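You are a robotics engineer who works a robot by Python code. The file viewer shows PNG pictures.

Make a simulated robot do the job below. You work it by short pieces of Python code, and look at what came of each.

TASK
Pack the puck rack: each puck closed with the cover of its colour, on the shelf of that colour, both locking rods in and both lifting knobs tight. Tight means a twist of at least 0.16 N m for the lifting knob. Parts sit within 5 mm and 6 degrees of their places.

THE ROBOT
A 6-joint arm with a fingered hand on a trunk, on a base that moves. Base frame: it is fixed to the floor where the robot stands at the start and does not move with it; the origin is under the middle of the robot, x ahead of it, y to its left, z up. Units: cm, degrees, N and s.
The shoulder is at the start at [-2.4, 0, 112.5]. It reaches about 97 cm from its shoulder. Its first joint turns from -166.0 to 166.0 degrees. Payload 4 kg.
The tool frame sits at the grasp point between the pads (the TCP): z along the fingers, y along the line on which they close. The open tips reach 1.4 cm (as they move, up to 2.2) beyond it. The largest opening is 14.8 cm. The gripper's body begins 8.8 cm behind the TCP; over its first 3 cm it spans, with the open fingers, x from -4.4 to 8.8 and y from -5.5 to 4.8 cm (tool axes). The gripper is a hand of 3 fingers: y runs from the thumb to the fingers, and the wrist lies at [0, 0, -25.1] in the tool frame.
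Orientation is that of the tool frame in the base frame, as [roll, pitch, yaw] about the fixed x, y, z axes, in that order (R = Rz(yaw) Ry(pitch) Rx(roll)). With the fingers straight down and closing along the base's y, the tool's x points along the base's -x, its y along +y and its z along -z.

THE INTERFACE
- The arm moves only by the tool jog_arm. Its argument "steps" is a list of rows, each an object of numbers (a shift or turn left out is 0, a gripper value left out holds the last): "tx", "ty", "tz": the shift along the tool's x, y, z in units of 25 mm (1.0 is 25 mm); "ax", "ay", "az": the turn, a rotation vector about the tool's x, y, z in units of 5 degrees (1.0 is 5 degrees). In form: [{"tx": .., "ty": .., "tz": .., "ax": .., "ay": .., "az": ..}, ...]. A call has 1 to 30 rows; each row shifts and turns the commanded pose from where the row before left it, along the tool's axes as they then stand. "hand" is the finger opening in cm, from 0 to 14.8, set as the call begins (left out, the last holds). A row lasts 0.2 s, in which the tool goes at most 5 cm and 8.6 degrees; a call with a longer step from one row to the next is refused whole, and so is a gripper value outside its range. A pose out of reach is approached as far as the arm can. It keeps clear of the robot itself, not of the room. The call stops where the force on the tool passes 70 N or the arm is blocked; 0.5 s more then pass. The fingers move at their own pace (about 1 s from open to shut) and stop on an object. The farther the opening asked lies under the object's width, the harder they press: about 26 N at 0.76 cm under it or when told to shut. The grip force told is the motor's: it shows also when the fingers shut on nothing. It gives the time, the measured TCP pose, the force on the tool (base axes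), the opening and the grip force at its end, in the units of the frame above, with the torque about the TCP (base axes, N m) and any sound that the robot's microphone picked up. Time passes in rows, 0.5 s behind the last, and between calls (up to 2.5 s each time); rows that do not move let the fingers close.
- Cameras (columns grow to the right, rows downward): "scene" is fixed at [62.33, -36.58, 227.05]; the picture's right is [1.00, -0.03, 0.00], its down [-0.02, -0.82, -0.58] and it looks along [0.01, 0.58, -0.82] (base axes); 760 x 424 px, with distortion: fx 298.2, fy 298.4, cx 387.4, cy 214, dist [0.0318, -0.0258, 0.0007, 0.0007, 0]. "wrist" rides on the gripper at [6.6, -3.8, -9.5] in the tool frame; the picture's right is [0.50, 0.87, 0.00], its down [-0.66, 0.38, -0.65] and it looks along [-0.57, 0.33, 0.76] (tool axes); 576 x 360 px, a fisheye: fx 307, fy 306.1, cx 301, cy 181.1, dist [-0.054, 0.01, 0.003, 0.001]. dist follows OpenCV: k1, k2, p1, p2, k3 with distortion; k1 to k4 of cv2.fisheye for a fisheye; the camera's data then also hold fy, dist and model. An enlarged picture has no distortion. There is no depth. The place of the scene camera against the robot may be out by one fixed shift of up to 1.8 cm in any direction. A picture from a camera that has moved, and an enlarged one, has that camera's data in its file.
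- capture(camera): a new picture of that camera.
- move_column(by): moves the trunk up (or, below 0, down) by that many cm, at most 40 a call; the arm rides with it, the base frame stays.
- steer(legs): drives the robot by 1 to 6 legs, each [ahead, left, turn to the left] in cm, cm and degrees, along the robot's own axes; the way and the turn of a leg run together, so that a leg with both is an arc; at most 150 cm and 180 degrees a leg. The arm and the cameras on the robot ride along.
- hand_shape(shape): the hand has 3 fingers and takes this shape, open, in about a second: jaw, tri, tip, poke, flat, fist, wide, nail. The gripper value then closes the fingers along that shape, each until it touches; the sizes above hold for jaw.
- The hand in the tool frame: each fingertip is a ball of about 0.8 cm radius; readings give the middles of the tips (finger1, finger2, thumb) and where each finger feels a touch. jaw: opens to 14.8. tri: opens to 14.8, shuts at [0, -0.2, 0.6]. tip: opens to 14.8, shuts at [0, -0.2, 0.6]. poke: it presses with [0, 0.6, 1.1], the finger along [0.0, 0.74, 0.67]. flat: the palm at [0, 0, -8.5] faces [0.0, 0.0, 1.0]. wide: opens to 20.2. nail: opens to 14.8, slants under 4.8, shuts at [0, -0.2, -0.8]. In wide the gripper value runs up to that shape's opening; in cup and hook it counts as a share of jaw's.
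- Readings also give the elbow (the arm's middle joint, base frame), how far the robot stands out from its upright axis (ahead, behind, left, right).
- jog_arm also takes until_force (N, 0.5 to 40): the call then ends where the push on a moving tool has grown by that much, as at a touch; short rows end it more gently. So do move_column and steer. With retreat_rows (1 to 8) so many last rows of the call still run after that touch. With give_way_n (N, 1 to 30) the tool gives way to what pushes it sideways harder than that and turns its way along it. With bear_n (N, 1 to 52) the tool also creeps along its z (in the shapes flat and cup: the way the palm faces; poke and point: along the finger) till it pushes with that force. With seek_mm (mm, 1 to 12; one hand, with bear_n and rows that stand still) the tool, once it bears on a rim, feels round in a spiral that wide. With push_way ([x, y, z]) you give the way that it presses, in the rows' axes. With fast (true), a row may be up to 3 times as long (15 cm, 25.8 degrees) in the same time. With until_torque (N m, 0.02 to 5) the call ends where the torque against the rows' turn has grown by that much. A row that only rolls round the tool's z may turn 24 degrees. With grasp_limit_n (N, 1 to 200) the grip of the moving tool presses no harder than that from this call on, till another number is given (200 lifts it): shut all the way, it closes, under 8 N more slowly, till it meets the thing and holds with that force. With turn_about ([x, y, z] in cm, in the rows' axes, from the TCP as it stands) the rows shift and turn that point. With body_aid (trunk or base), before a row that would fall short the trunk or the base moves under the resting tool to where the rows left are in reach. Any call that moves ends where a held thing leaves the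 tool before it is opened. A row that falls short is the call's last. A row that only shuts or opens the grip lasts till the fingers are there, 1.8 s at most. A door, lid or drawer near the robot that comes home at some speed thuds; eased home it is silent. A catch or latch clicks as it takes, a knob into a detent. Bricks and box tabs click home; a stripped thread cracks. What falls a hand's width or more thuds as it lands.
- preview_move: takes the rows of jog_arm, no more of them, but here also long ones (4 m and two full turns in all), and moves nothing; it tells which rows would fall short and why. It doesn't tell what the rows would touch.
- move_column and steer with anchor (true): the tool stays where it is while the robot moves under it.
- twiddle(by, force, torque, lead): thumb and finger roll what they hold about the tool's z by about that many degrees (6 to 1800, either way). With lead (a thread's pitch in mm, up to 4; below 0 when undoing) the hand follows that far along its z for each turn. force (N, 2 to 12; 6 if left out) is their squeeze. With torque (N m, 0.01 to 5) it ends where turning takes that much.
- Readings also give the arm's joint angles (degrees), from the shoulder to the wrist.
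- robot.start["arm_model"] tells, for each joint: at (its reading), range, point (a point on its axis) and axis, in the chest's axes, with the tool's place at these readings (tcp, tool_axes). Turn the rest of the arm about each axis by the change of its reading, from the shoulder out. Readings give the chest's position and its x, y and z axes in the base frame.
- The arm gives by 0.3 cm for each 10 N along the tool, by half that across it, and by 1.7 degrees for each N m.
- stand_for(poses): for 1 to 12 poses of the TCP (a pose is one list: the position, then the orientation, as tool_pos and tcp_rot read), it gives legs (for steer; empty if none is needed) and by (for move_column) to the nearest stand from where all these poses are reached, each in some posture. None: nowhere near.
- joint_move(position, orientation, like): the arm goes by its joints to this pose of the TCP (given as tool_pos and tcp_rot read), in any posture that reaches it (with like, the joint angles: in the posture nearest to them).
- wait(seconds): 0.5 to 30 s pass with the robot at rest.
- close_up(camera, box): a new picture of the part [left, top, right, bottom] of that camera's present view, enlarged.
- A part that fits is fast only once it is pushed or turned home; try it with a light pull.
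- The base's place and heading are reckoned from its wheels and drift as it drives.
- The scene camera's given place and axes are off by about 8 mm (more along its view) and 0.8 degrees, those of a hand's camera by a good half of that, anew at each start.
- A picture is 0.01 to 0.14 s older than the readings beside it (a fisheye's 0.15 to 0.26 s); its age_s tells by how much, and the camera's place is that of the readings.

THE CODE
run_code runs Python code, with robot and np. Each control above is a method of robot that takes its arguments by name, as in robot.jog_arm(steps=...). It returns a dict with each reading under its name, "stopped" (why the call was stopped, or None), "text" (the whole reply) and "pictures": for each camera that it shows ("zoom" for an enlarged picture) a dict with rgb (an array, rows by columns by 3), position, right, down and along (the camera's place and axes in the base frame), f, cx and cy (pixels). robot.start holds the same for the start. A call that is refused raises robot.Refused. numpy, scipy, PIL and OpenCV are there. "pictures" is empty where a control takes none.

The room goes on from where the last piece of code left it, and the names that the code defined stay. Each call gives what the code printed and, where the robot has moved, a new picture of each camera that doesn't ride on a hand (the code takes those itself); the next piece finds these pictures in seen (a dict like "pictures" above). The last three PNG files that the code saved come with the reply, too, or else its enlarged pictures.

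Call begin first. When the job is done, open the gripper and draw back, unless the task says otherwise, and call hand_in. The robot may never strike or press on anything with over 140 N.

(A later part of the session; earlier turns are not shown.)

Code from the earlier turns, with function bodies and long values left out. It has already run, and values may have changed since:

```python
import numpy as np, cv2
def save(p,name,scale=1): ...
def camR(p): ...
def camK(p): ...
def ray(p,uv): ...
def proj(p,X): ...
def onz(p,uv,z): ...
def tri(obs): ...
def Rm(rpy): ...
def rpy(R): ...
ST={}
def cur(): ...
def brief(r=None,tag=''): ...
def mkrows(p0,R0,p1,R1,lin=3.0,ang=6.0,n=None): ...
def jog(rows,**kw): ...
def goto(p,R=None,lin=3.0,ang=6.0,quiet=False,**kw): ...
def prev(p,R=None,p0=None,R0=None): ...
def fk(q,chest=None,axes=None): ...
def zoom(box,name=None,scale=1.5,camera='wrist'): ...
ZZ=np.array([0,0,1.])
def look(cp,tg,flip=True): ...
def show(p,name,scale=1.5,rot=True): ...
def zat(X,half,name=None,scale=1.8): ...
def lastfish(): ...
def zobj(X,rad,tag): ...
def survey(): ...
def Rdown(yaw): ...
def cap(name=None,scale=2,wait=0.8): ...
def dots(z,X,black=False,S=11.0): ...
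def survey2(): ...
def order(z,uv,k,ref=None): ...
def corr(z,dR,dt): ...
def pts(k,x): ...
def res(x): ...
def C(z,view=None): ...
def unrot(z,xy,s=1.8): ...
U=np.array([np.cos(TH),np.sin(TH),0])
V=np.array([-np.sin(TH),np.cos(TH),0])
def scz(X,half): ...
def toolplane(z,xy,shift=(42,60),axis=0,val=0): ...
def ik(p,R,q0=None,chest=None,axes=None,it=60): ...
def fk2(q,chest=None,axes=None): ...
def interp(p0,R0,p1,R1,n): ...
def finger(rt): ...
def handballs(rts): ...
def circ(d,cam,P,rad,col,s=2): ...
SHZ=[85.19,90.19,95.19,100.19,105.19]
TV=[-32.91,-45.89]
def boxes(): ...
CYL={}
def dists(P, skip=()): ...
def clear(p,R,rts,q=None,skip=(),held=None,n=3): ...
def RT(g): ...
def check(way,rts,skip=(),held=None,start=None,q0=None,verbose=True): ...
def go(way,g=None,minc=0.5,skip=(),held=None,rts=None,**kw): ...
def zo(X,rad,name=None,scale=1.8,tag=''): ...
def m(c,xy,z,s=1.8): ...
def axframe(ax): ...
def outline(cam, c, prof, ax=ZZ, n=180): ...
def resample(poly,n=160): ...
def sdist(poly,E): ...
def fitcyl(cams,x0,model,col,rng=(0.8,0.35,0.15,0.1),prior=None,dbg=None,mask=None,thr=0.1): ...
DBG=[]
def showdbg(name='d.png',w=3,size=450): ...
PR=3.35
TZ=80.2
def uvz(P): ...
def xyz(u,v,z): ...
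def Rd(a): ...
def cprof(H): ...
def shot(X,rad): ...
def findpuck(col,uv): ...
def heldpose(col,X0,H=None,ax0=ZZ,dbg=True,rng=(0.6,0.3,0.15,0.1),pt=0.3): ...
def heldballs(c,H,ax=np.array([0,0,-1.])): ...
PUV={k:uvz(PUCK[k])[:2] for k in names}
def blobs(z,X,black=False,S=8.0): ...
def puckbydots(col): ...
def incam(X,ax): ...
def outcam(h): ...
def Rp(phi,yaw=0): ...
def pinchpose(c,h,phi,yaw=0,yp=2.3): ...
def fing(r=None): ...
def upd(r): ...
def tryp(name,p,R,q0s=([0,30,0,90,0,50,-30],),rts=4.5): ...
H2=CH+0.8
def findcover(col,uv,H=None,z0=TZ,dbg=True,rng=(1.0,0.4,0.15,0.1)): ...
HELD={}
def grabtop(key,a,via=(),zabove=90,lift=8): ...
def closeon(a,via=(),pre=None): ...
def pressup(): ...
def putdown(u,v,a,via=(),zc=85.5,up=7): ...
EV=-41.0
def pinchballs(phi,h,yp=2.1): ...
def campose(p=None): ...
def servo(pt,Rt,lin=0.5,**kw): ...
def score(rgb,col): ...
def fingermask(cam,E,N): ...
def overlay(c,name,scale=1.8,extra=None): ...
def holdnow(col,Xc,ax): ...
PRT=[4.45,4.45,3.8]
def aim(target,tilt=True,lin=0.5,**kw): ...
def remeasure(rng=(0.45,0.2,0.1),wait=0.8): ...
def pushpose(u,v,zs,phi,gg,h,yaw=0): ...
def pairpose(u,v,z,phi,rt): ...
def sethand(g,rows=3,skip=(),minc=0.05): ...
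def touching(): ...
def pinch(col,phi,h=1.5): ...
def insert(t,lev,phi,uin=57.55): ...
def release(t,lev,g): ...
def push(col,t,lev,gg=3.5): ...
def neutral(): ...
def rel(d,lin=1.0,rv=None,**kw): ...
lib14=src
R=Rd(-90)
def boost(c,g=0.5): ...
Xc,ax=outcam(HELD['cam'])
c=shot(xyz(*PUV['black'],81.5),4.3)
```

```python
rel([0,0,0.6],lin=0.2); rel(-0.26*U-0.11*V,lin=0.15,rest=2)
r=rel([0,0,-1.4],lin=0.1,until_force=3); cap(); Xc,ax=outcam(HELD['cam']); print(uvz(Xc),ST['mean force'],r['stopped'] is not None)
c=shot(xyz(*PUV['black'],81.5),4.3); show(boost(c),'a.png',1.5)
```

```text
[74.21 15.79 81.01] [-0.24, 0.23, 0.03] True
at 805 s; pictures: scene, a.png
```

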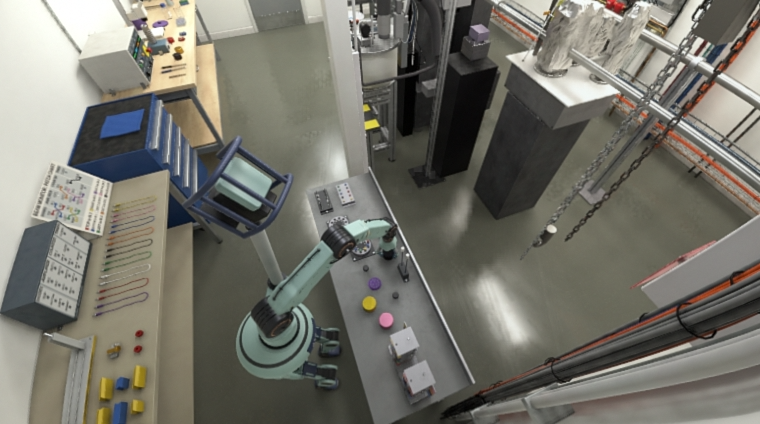

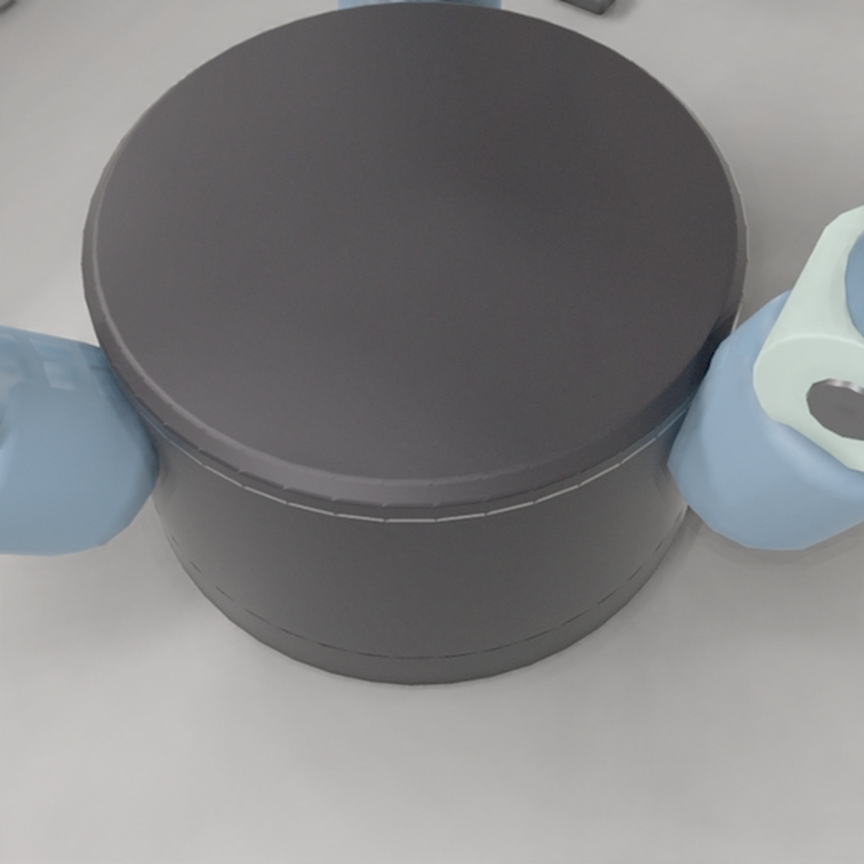

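```python
try:
    pressup()
    putdown(49,14.5,-90,via=[(xyz(74.2,15.8,94),R),(xyz(65,12,95),R),(xyz(50,13,93),R)])
    grabtop('cover_purple',-90,via=[(xyz(58,14,96),R),(xyz(72,20,95),R),(xyz(77,27,93),R)])
    closeon(-90,via=[(xyz(75,24,95),R),(xyz(66,14,95),R),(xyz(61,3,93),R)])
finally: showdbg()
```

```text
press [63.05, 42.03, 83.34] [-0.6, -0.4, 16.5]
closed: weight [-0.01, 0.16, -1.4] [-0.11  0.    3.28] [-1.1  -0.26] 129
put closed_black [49.28 14.52 80.13] 146
cover_purple [76.65 27.01 80.16] 156
gap 6.09 grip 20.3 [[3.21, 1.89, 0.46], [-3.37, 2.06, 0.53], [0.05, -3.65, 0.51]] [[2.87, 1.68, 0.51], [-2.99, 1.87, 0.49], [0.03, -3.17, 0.54]] [-0.3, -0.1, -0.3] [0.01, 0.04, -0.16]
held [-0.08  0.12  2.53] [-0.92  0.89] 136 [-0.01, -0.16, -0.79]
offset [ 0.09  0.24 -4.54] 3
touch at [61.06  3.04 80.93] [0.89, -0.3, 0.32] True
press [55.59, 25.23, 83.44] [-0.5, -0.6, 19.1]
closed: weight [0.0, -0.1, -1.44] [-0.18  0.12  3.48] [-0.57  0.35] 135
at 854 s; pictures: scene, d.png
```

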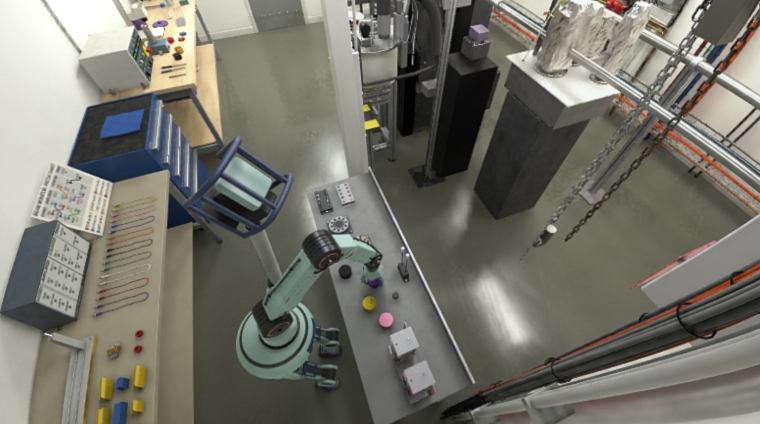

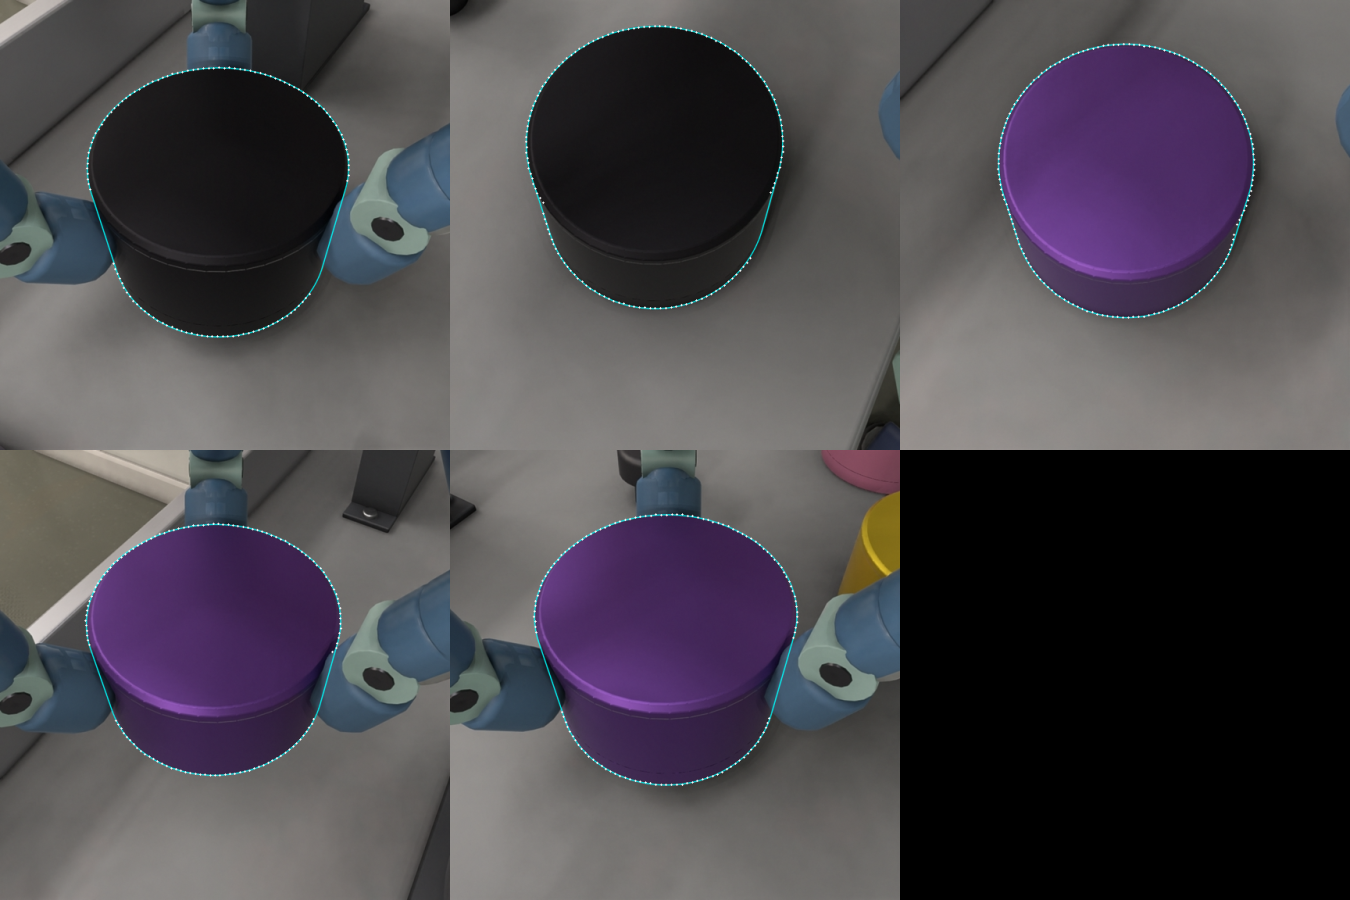

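```python
putdown(60.5,3,-90); DBG.clear()
go([(xyz(56,0,102),R),(np.array([49,6,114.]),Rd(-45))])
r=upd(robot.steer(legs=[[-21,0,0]])); print(r['robot x, y, heading'],r['chest position'],r['stopped'])
go([(xyz(42,-12,106),Rd(-45))],g=12)
cap('a.png',wait=2)
for k in('purple','black','yellow','pink'):
    try:
        x,n=findcover(k,CYL['closed_'+k][:2],H2,dbg=None); print(k,np.array(CYL['closed_'+k][:2]),uvz(x),n)
    except Exception as e: print(k,e)
go([look(xyz(32,-30,112),xyz(58,-39,95))]); cap(); c=shot(xyz(58,-39,95),14); overlay(c,'b.png')
```

```text
put closed_purple [60.44  3.04 80.17] 153
[0.17, -0.0, -0.1] [-5.59, 0.22, 112.9] None
goto err 0.50 0.2 t 871.2 pos [43.36, 4.72, 105.84] rot [-179.9, -0.2, 156.6] F [0.0, -0.1, 0.6] T [0.0, -0.03, 0.0] gap 11.7 grip 0.1 stop None
purple [60.44  3.04] [60.47  3.03 80.2 ] 102
black [49.28 14.52] [49.26 14.56 80.09] 157
yellow [54.58 -6.58] [54.68 -6.67 80.36] 162
pink [ 59.35 -16.99] [ 59.22 -17.11  80.37] 162
at 876 s; pictures: scene, a.png, b.png
```

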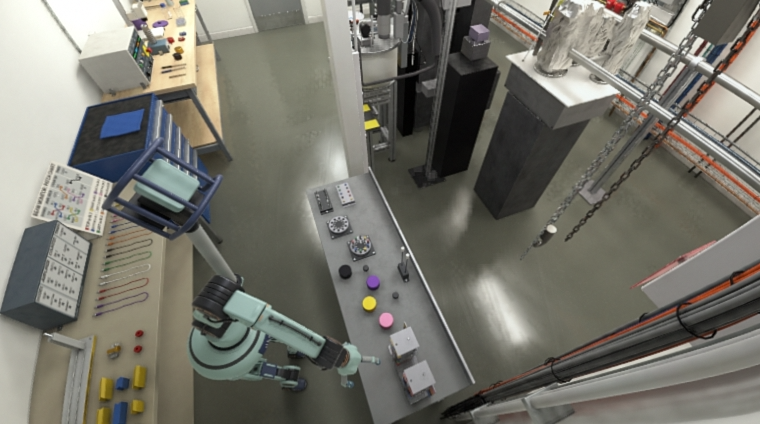

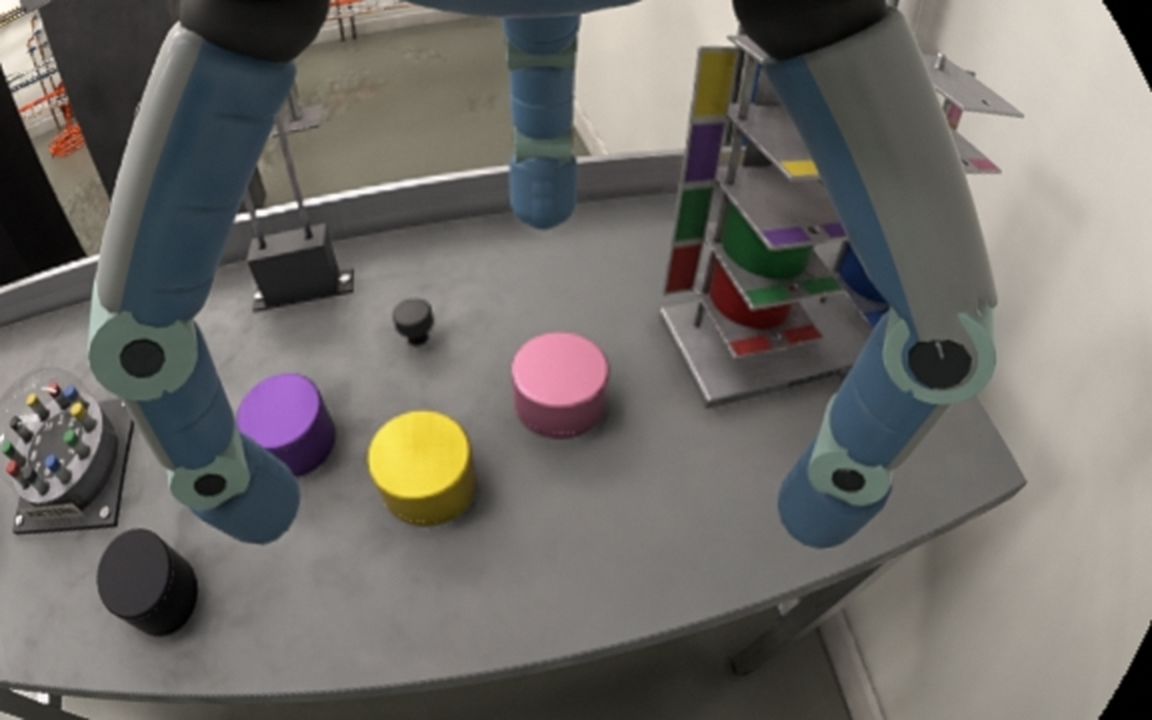

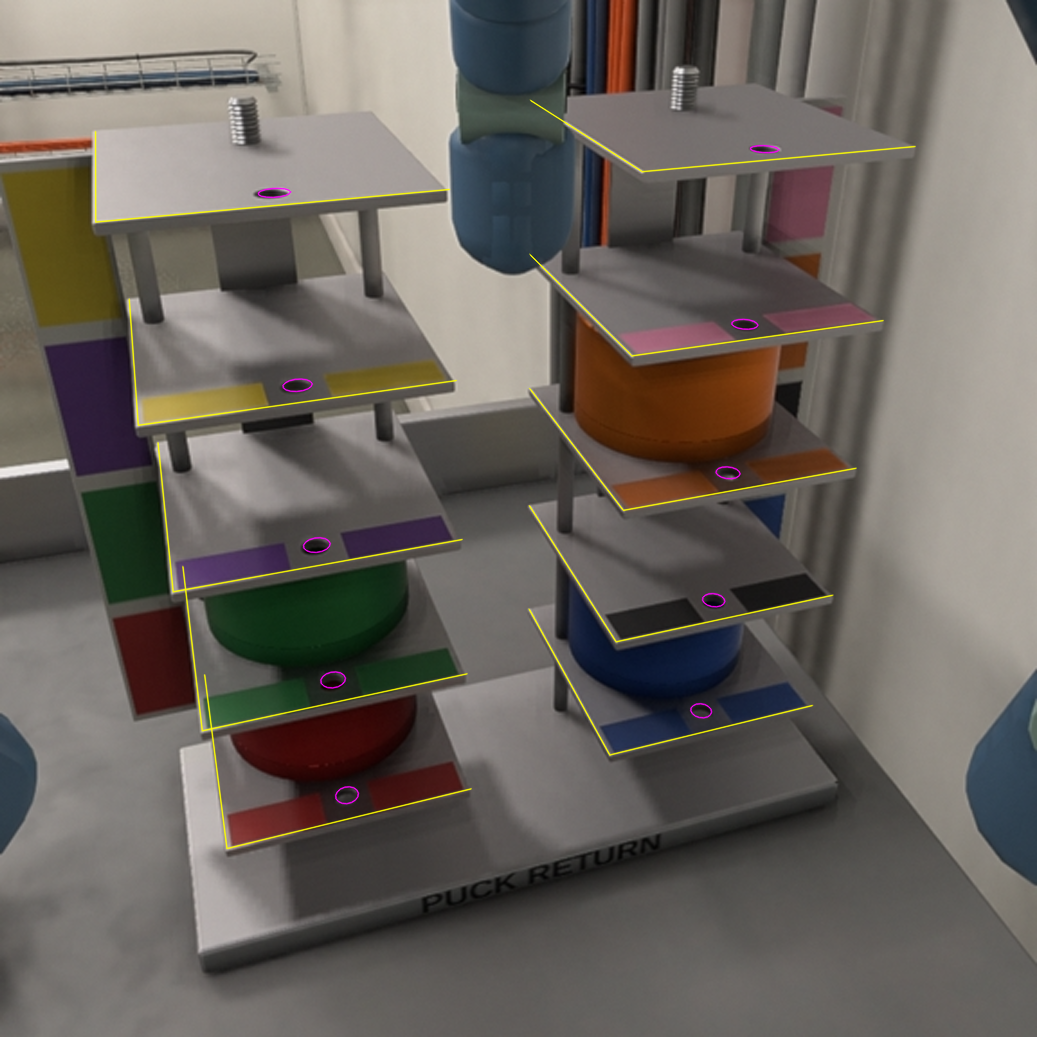

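```python
try:
    go([(xyz(42,-22,104),Rd(-70)),(xyz(50,-14,94),R)],g=9.3)
    grabtop('closed_pink',-90,zabove=91)
    putdown(42.15,EV,-90,via=[(xyz(45,-18,91),R),(xyz(44,-30,90),R)])
    pinch('pink',50); DBG.clear()
    insert(1,3,50)
finally: showdbg(w=4,size=380)
```

```text
closed_pink [ 59.23 -17.2   80.28] 157
gap 6.05 grip 20.0 [[3.26, 1.92, 0.51], [-3.28, 1.9, 0.47], [0.02, -3.69, 0.5]] [[2.85, 1.67, 0.51], [-2.87, 1.67, 0.51], [0.09, -3.25, 0.59]] [-0.1, 1.0, -0.1] [0.05, -0.2, 0.28]
held [ 0.04 -0.09  3.27] [ 0.1 -0.2] 134 [0.05, 0.09, -1.38]
put closed_pink [ 42.27 -40.89  80.28] 162
edge [ 42.15 -40.93  80.18] 141
pair error [-0.02  0.04 -0.08] 150
pinched [ 41.79 -40.87  81.4 ] [1.57 0.26] 125 [0.11, 0.16, -1.46]
puck [ 50.84 -46.08 100.91] tilt [-0.17  0.38] 124 pair [-0.03 -0.1   1.47] F [-0.04, -0.1, -1.69]
puck [ 52.13 -45.84 100.39] tilt [ 0.22 -1.18] 125 pair [ 0.02 -0.18  1.53] F [-0.24, 0.12, -1.27]
puck [ 54.87 -45.81 100.51] tilt [ 0.31 -0.63] 122 pair [ 0.04 -0.2   1.53] F [-0.08, -0.02, -1.36]
None
puck [ 57.63 -45.75 100.34] tilt [ 1.52 -0.78] 105 pair [ 0.08 -0.18  1.6 ] F [0.19, -0.13, -1.8]
puck [ 57.66 -45.8  100.16] tilt [ 0.27 -0.26] 115 pair [ 0.04 -0.17  1.56] F [0.38, 0.06, 1.33]
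gap 8.94 grip 0.0 [[4.5, 2.6, 0.6], [-4.54, 2.58, 0.64], [0.03, -5.42, 0.57]] None [0.3, -0.7, -0.5] [0.07, 0.12, -0.89]
left at [ 57.77 -45.79 100.21] 84
at 947 s; pictures: scene, d.png
```

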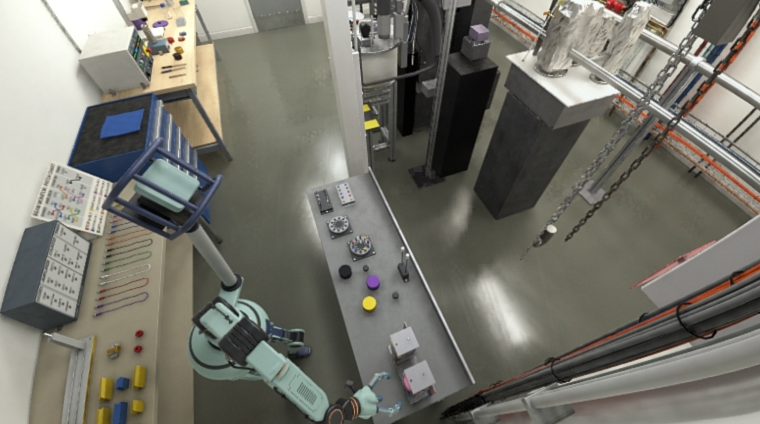

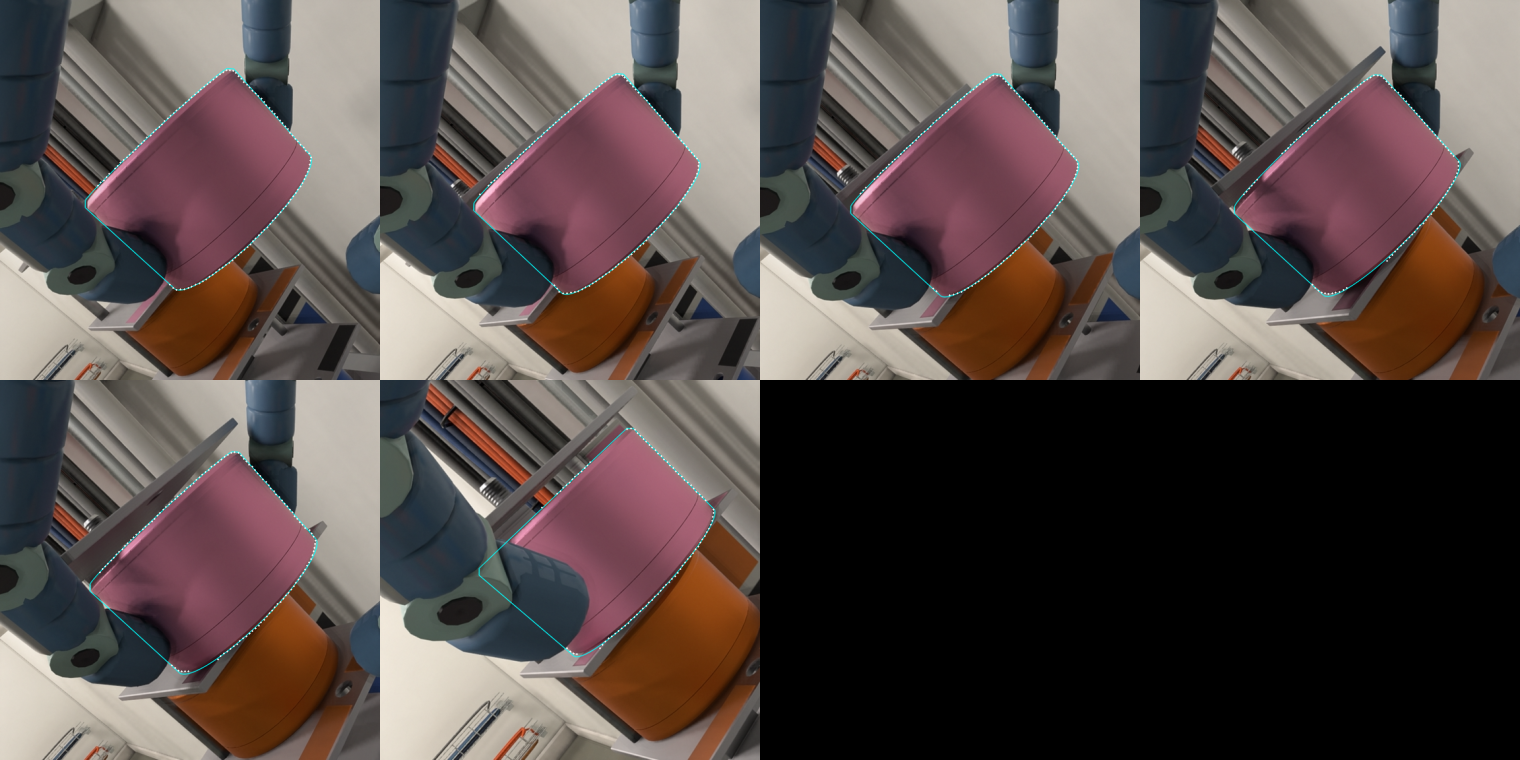

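```python
try:
    push('pink',1,3); neutral()
    grabtop('closed_yellow',-90,via=[(xyz(44,-15,92),R)],zabove=91)
    putdown(42.15,EV,-90,via=[(xyz(45,-18,91),R),(xyz(44,-30,90),R)])
    pinch('yellow',50)
finally: showdbg(w=3,size=420)
```

```text
push True [ 57.69 -45.88 101.97] [-1.12, -0.6, -0.39]
seated [61.25  0.08 -0.05] 91
closed_yellow [54.77 -6.71 80.26] 153
gap 6.0 grip 19.9 [[3.4, 2.0, 0.59], [-3.27, 1.98, 0.58], [-0.03, -3.59, 0.56]] [[2.99, 1.73, 0.67], [-2.9, 1.67, 0.59], [0.1, -3.09, 0.55]] [0.4, 0.3, 0.2] [-0.13, -0.04, 0.06]
held [0.13 0.3  3.7 ] [ 0.08 -0.14] 137 [0.01, -0.37, -1.66]
put closed_yellow [ 42.07 -41.08  80.17] 161
edge [ 42.1  -41.04  80.22] 137
pair error [-0.11  0.01 -0.04] 160
pinched [ 42.14 -40.95  81.58] [-0.38  1.08] 120 [0.01, -0.03, -1.35]
at 1012 s; pictures: scene, d.png
```

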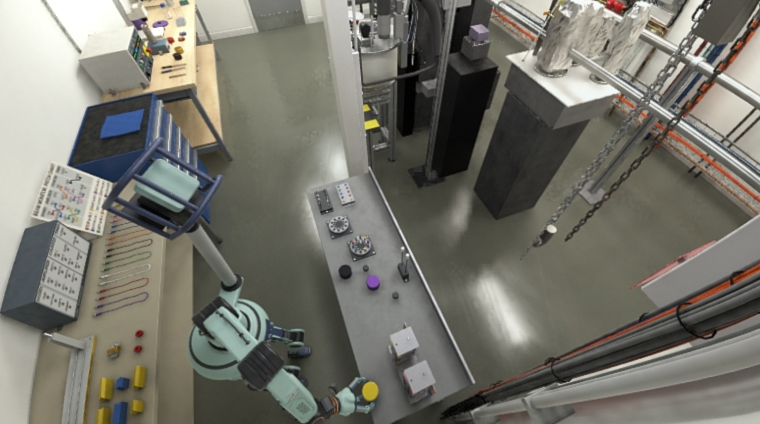

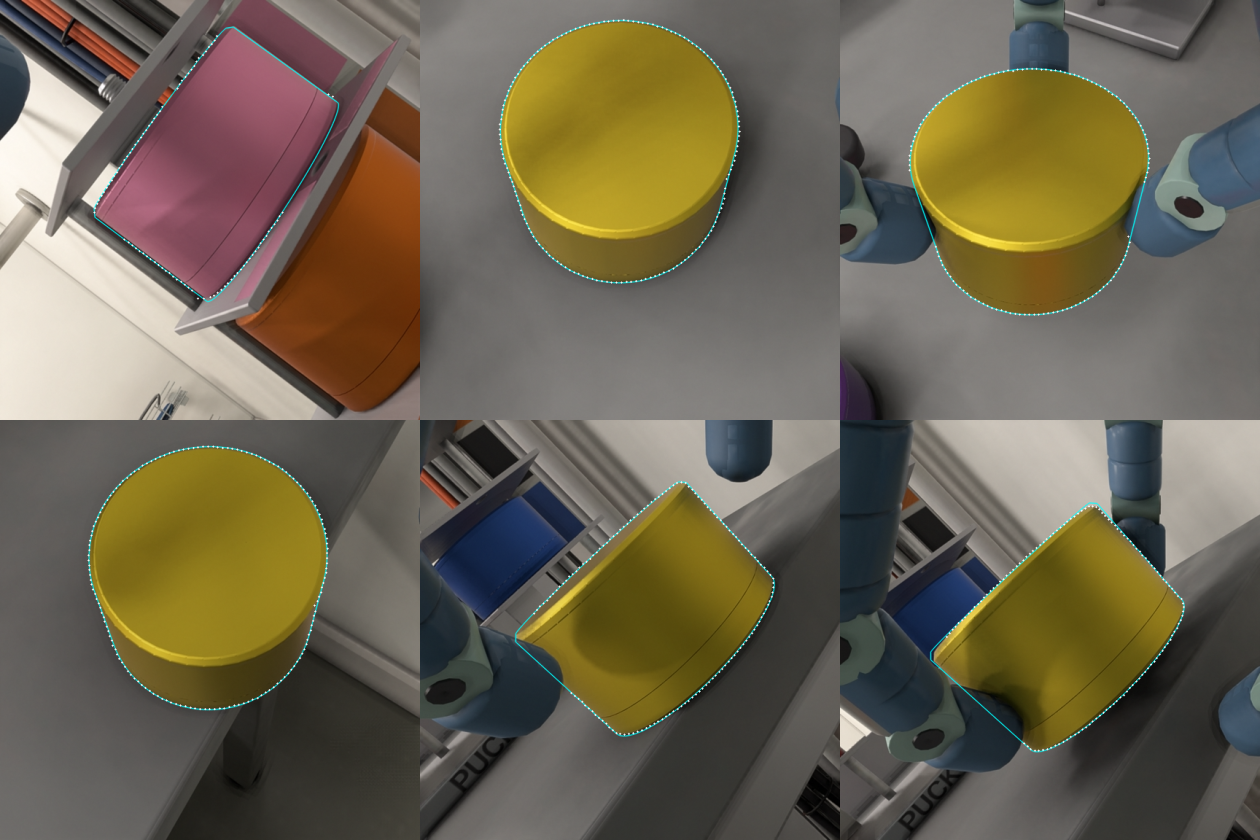

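```python
try:
    insert(0,3,50); push('yellow',0,3); neutral()
finally: showdbg(w=4,size=380)
```

```text
puck [ 50.67 -32.88 100.7 ] tilt [-0.3  -0.11] 97 pair [-0.06 -0.12  1.37] F [0.01, 0.35, -1.44]
puck [ 52.22 -33.05 100.52] tilt [-0.09  0.49] 100 pair [-0.06 -0.09  1.37] F [0.08, -0.26, -1.66]
puck [ 55.04 -32.98 100.37] tilt [0.73 0.15] 110 pair [-0.02 -0.1   1.41] F [-0.29, 0.38, -1.55]
None
puck [ 57.37 -33.05 100.43] tilt [0.16 0.93] 105 pair [-0.02 -0.1   1.37] F [0.12, 0.3, -1.25]
puck [ 57.53 -33.12 100.21] tilt [0.23 0.19] 112 pair [-0.06 -0.1   1.37] F [-0.25, -0.23, 0.24]
gap 8.93 grip 0.2 [[4.47, 2.67, 0.57], [-4.52, 2.71, 0.66], [-0.02, -5.28, 0.55]] None [0.0, -0.2, -0.4] [0.0, 0.0, -0.98]
left at [ 57.77 -33.41 100.23] 71
push True [ 57.75 -32.83 101.61] [-0.78, -0.11, -0.41]
seated [61.12  0.09 -0.11] 113
at 1062 s; pictures: scene, d.png
```

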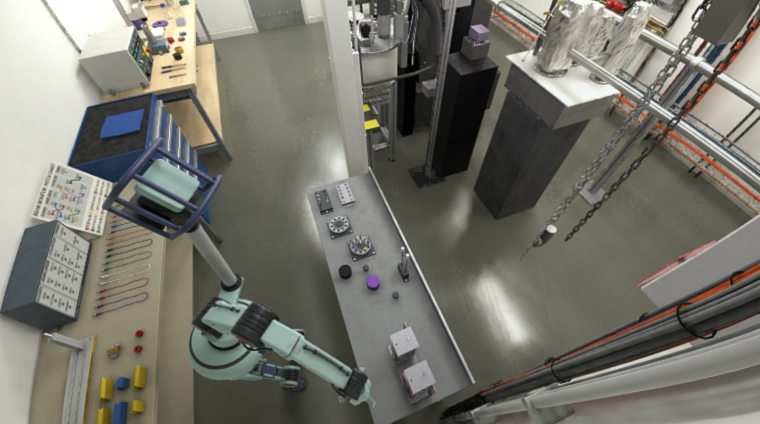

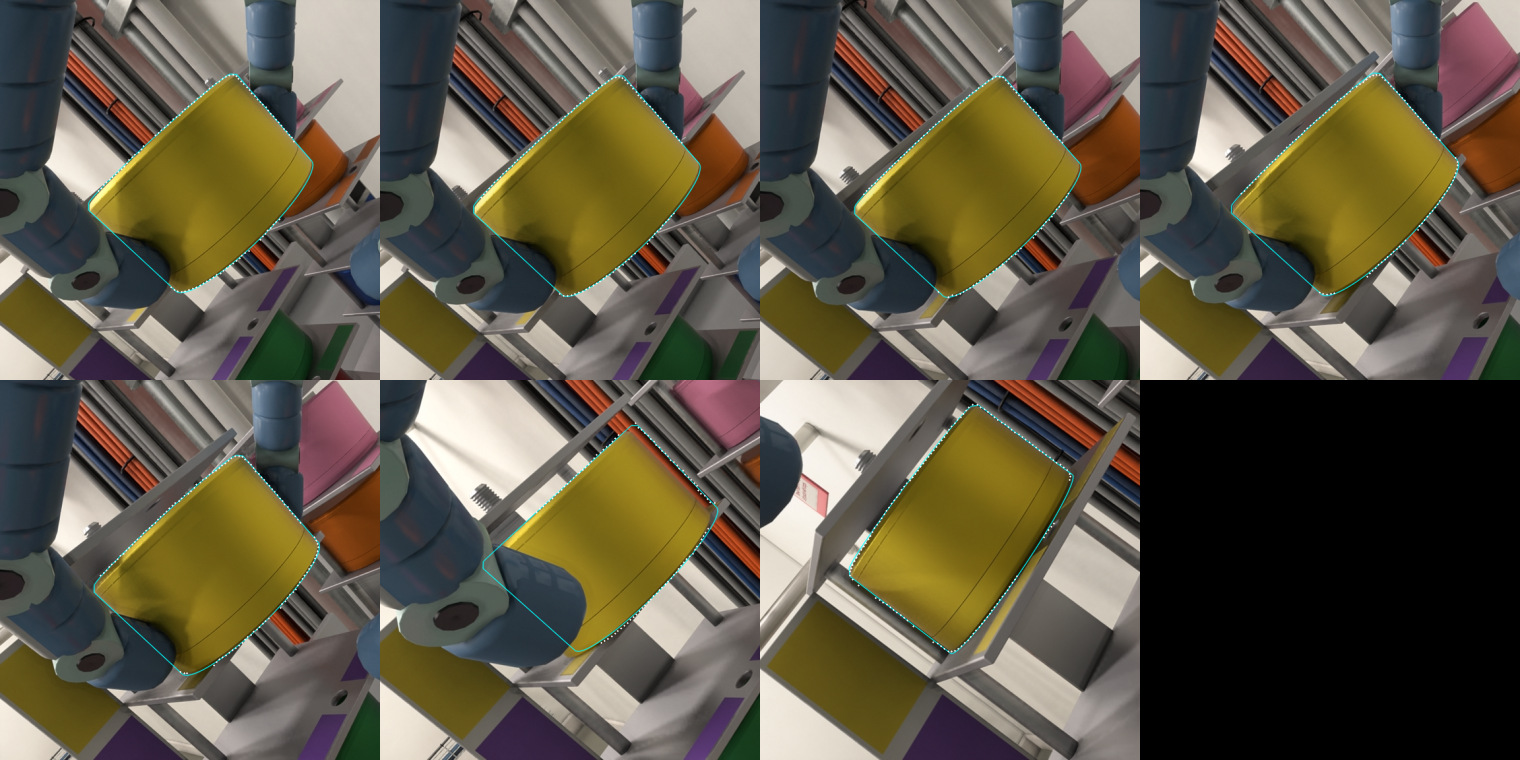

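```python
try:
    grabtop('closed_purple',-90,via=[(xyz(44,-15,92),R)],zabove=91)
    putdown(42.15,EV,-90,via=[(xyz(45,-18,91),R),(xyz(44,-30,90),R)])
    pinch('purple',50); DBG.clear()
    insert(0,2,50); push('purple',0,2); neutral()
finally: showdbg(w=4,size=380)
```

```text
closed_purple [60.53  2.89 80.2 ] 152
gap 6.03 grip 20.0 [[3.43, 2.04, 0.65], [-3.16, 1.81, 0.65], [-0.03, -3.74, 0.57]] [[3.05, 1.82, 0.56], [-2.74, 1.67, 0.64], [-0.02, -3.34, 0.58]] [-1.0, 0.7, 0.3] [0.03, -0.06, 0.15]
held [0.08 0.03 3.29] [-1.31  0.56] 138 [0.23, 0.0, -1.22]
put closed_purple [ 41.92 -41.26  80.07] 146
edge [ 42.07 -41.19  80.21] 130
pair error [-0.26 -0.01 -0.02] 113
pinched [ 41.53 -41.11  81.5 ] [0.24 0.66] 121 [0.15, -0.15, -1.41]
puck [ 50.65 -32.94  95.82] tilt [-0.35  0.9 ] 121 pair [-0.15  0.08  1.3 ] F [-0.12, -0.09, -1.62]
puck [ 52.13 -32.85  95.39] tilt [ 0.14 -0.73] 127 pair [-0.01 -0.04  1.36] F [0.16, -0.25, -1.43]
puck [ 55.14 -32.98  95.31] tilt [ 0.63 -0.92] 125 pair [-0.01 -0.04  1.4 ] F [0.29, 0.02, -1.2]
None
puck [ 57.34 -32.93  95.31] tilt [ 0.82 -0.72] 115 pair [-0.01 -0.04  1.33] F [0.13, 0.23, -1.37]
puck [ 57.48 -32.88  95.15] tilt [-0.18  0.05] 115 pair [-0.04 -0.03  1.29] F [-0.22, -0.07, 0.98]
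gap 8.9 grip 0.1 [[4.42, 2.71, 0.59], [-4.49, 2.6, 0.59], [0.05, -5.31, 0.53]] None [0.3, -0.3, -0.1] [-0.1, 0.01, -0.95]
left at [ 57.77 -32.95  95.14] 94
push True [ 57.85 -32.94  96.9 ] [-0.69, -0.17, 0.12]
seated [61.52  0.07  0.08] 145
at 1152 s; pictures: scene, d.png
```

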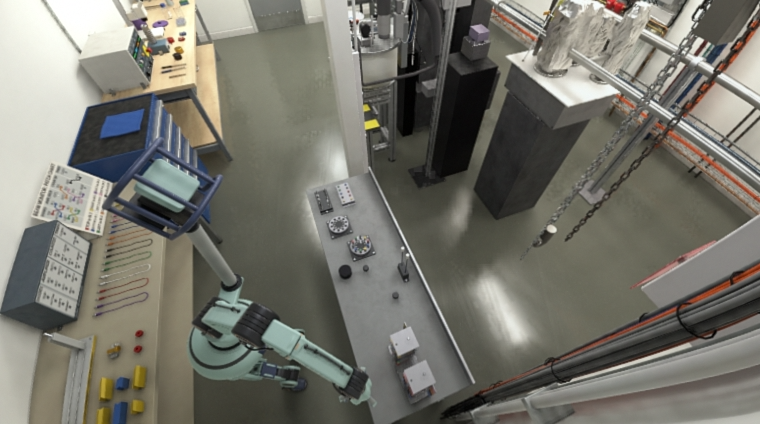

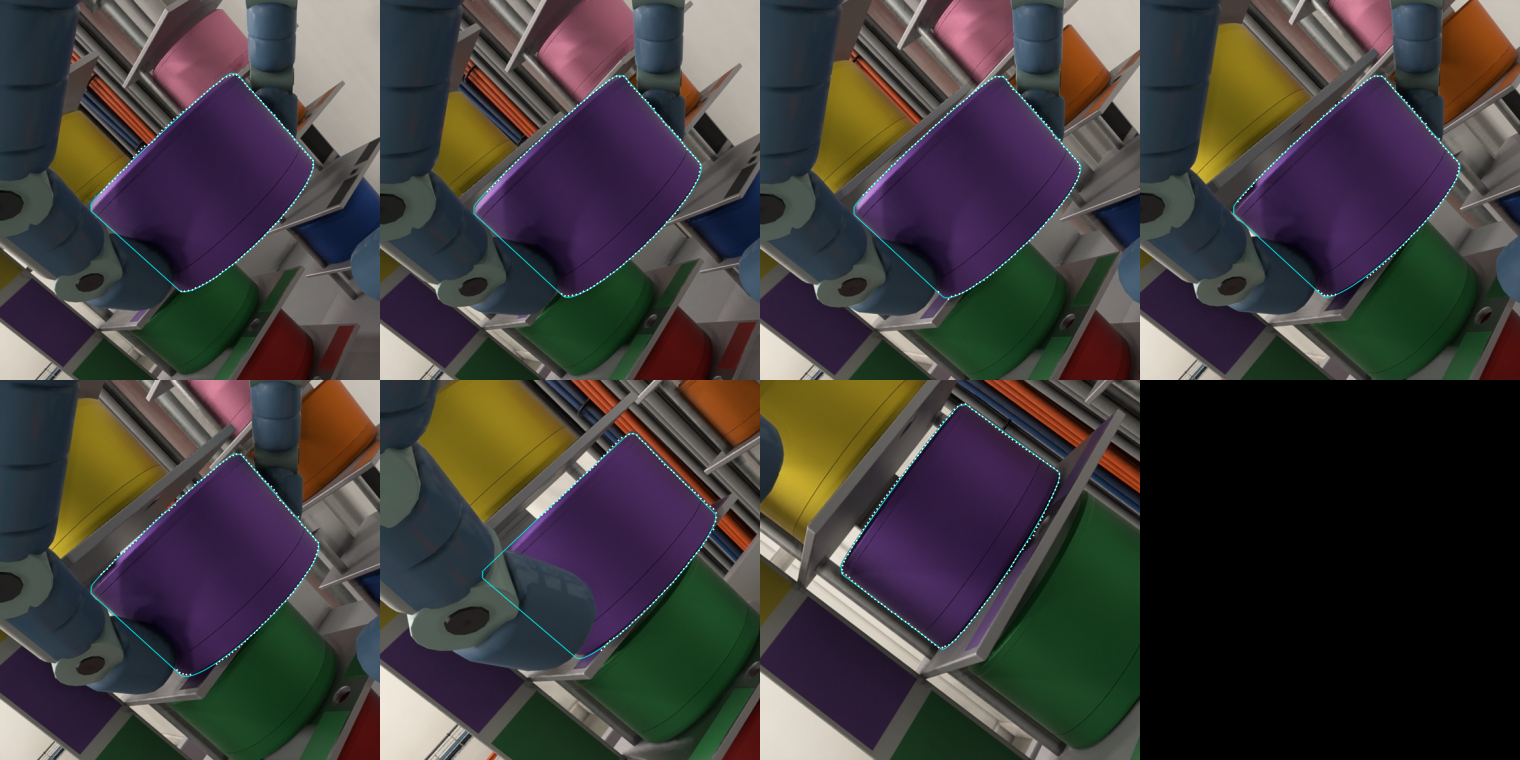

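```python
try:
    grabtop('closed_black',-90,via=[(xyz(44,-15,92),R)],zabove=91)
    putdown(42.2,EV,-90,via=[(xyz(45,-18,91),R),(xyz(44,-30,90),R)])
    u,v=CYL['closed_black'][:2]; h=1.5; phi=50
    go([(xyz(39,EV,94),R),pinchpose(xyz(u-2,v,TZ+9),h,phi),pinchpose(xyz(u-2.5,v,TZ+1.5),h,phi)],g=9.0,minc=0.3)
    cap(); x,n=findcover('black',(u,v),H2,rng=(0.3,0.2,0.1)); print(uvz(x),n)
finally: showdbg(w=2,size=576)
```

```text
closed_black [49.27 14.46 80.12] 146
gap 6.02 grip 20.5 [[3.25, 1.88, 0.62], [-3.39, 1.93, 0.52], [-0.05, -3.72, 0.6]] [[2.8, 1.6, 0.55], [-2.99, 1.66, 0.54], [-0.16, -3.29, 0.57]] [-0.9, 0.4, -0.2] [0.03, 0.13, 0.15]
held [-0.13  0.06  3.52] [ 0.24 -0.52] 127 [-0.03, 0.04, -1.38]
put closed_black [ 41.99 -40.95  80.17] 137
[ 42.12 -41.03  80.22] 102
at 1185 s; pictures: scene, d.png
```

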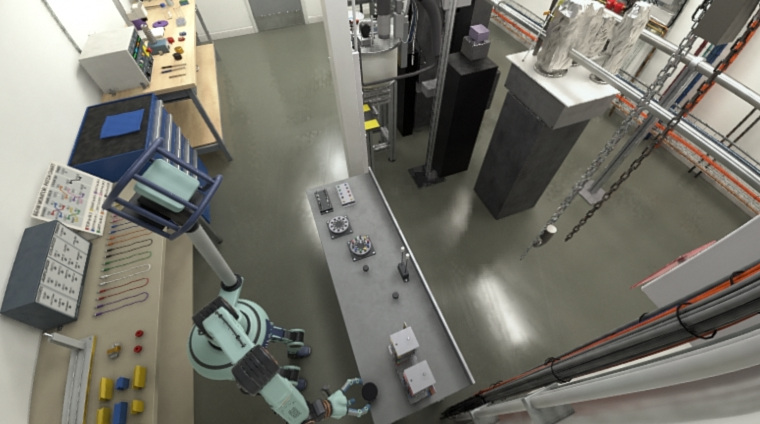

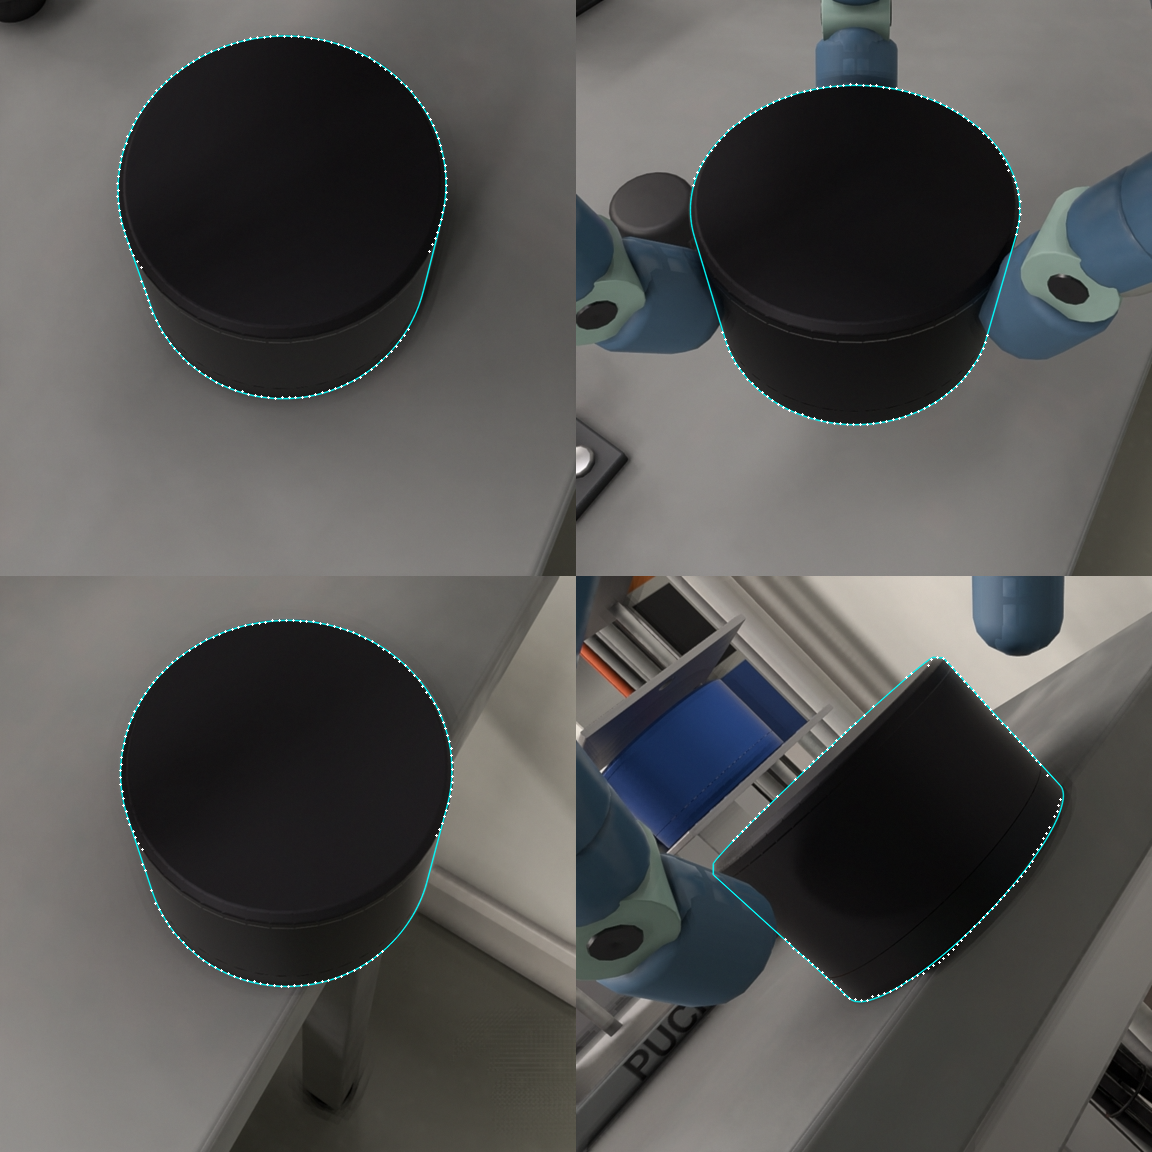

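```python
exec(lib14.replace("def pinch(col,phi,h=1.5):","def pinch(col,phi,h=1.5,there=False):").replace("    go([(xyz(39,EV,94),Rd(-90)),pinchpose(xyz(u-2","    if not there: go([(xyz(39,EV,94),Rd(-90)),pinchpose(xyz(u-2"))
try:
    pinch('black',50,there=True)
    v=TV[1]; zs=SHZ[1]; Rq=Rp(50); off=Rq@HELD['tool']; g=uvz(outcam(HELD['cam'])[0])
    go([(xyz(g[0],g[1],86.5)-off,Rq),(xyz(47,v,zs+0.4)-off,Rq),(xyz(50.5,v,zs+0.4)-off,Rq)],rts=PRT,held=HELD['balls'],minc=0.15,lin=1.2)
    remeasure((0.5,0.3,0.15,0.1)); aim(xyz(52.1,v,zs+0.28)); g,ax=remeasure((0.3,0.15,0.1))
finally: showdbg(w=2,size=576)
```

```text
edge [ 42.12 -41.02  80.22] 100
pair error [-0.21 -0.07 -0.17] 102
pinched [ 42.03 -41.36  81.55] [0.79 1.49] 92 [-0.2, -0.09, -1.3]
puck [ 50.55 -45.67  90.86] tilt [-0.14  0.05] 96 pair [0.05 0.05 1.34] F [0.06, 0.31, -1.26]
puck [ 52.4  -46.18  90.64] tilt [-1.    1.47] 99 pair [-0.24  0.33  1.38] F [-0.03, 0.0, -1.64]
at 1204 s; pictures: scene, d.png
```

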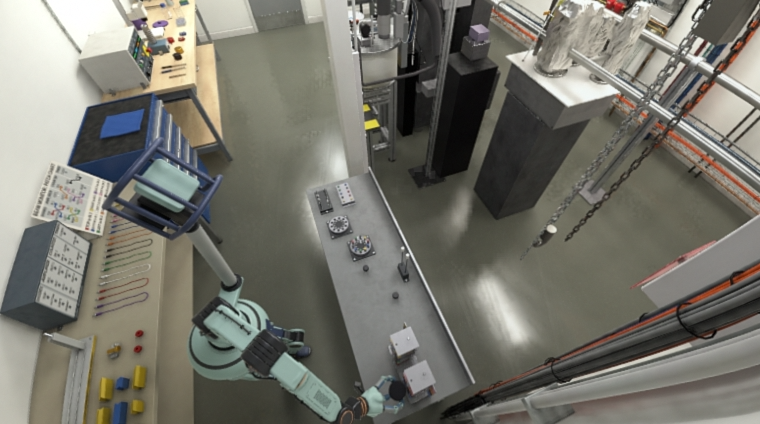

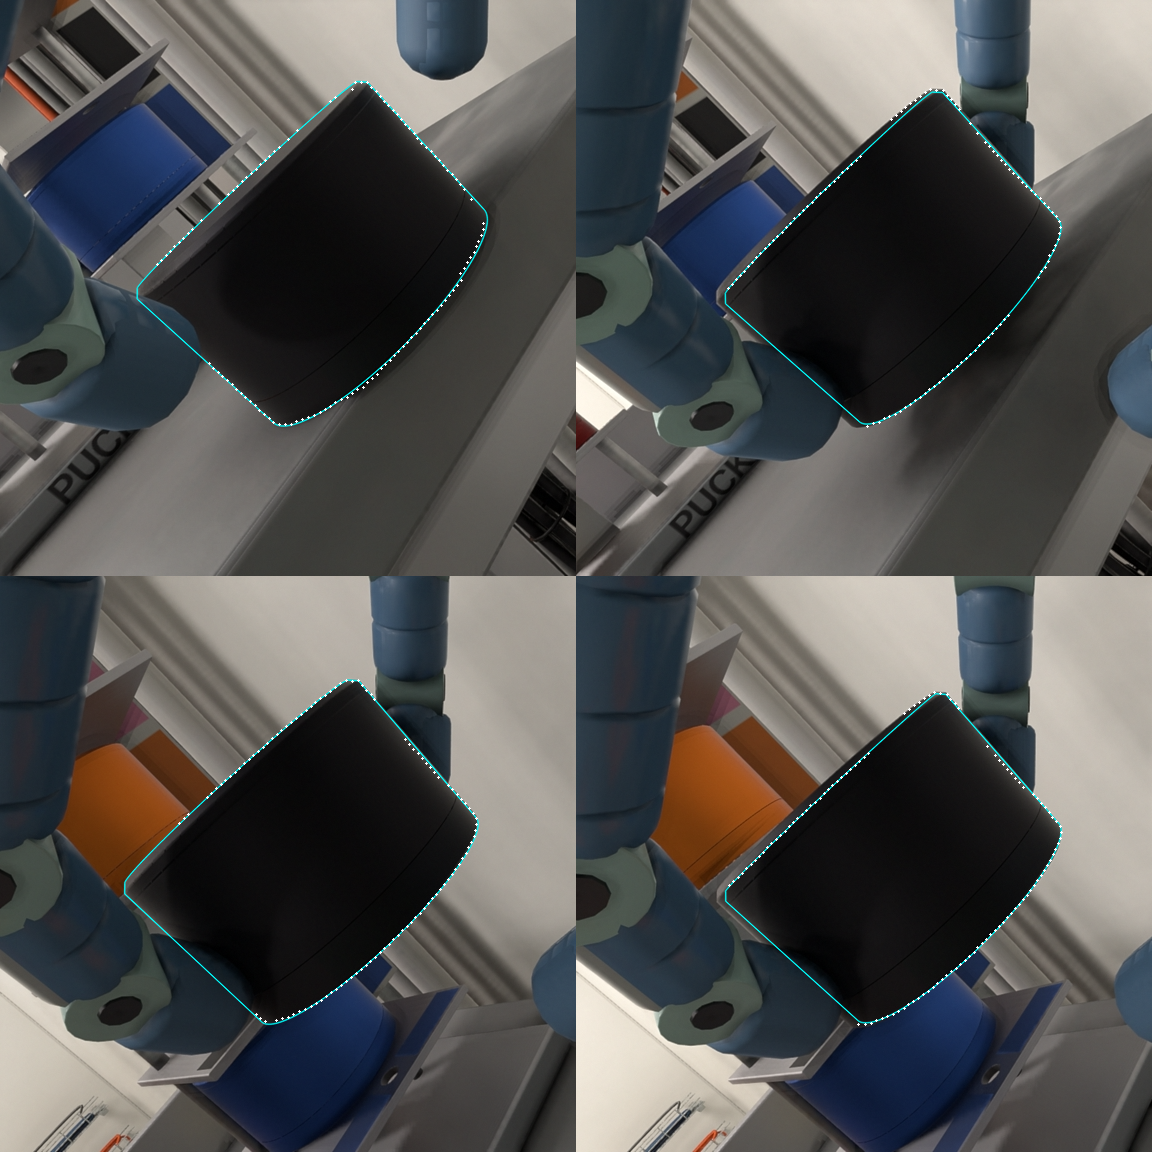

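```python
p,Rc=campose(); Xc=p+Rc@np.mean(ST['fingertips'][:2],0)-(0.03*U+0.03*V+1.36*ZZ); holdnow('black',Xc,ZZ); print(uvz(Xc))
def where():
    cap(); g=uvz(outcam(HELD['cam'])[0]); print(g,ST['mean force']); return g
g=uvz(Xc)
if abs(g[2]-zs-0.28)>0.12 or abs(g[1]-v)>0.25: aim(xyz(52.2,v,zs+0.28),tilt=False); g=where()
r=rel((55-g[0])*U+0.6*(v-g[1])*V+0.6*(zs+0.28-g[2])*ZZ,lin=0.3,until_force=2); g=where(); assert not r['stopped']
r=rel((57.55-g[0])*U+0.7*(v-g[1])*V+0.7*(zs+0.17-g[2])*ZZ,lin=0.2,until_force=2); print(r['stopped']); g=where()
r=rel([0,0,-0.7],lin=0.06,until_force=2); print(r['stopped']); g=where(); fing()
c=shot(xyz(57,v,92),7); Xc,ax=outcam(HELD['cam']); t=np.linspace(0,6.3,40)
overlay(boost(c,0.7),'a.png',extra=[Xc+PR*np.c_[np.cos(t),np.sin(t),0*t]+hh*ZZ for hh in(0,H2)])
```

```text
[ 52.14 -45.88  90.66]
[ 52.31 -45.96  90.51] [0.07, -0.36, -1.62]
[ 54.93 -45.76  90.54] [0.05, -0.11, -1.38]
None
[ 57.48 -45.92  90.32] [-0.11, 0.16, -1.52]
stopped in row 6: the force on the tool changed by as much as was asked; the commanded pose now lies on the row's line, as far along as the tool got
[ 57.46 -45.87  90.18] [0.27, 0.1, 1.01]
gap 6.43 grip 0.1 [[3.71, 2.22, 0.67], [-3.74, 2.23, 0.52], [-0.01, -3.82, 0.7]] [[3.24, 2.08, 0.63], [-3.35, 2.2, 0.66], None] [0.8, -0.4, 1.3] [0.27, 0.1, 1.01]
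at 1215 s; pictures: scene, a.png
```

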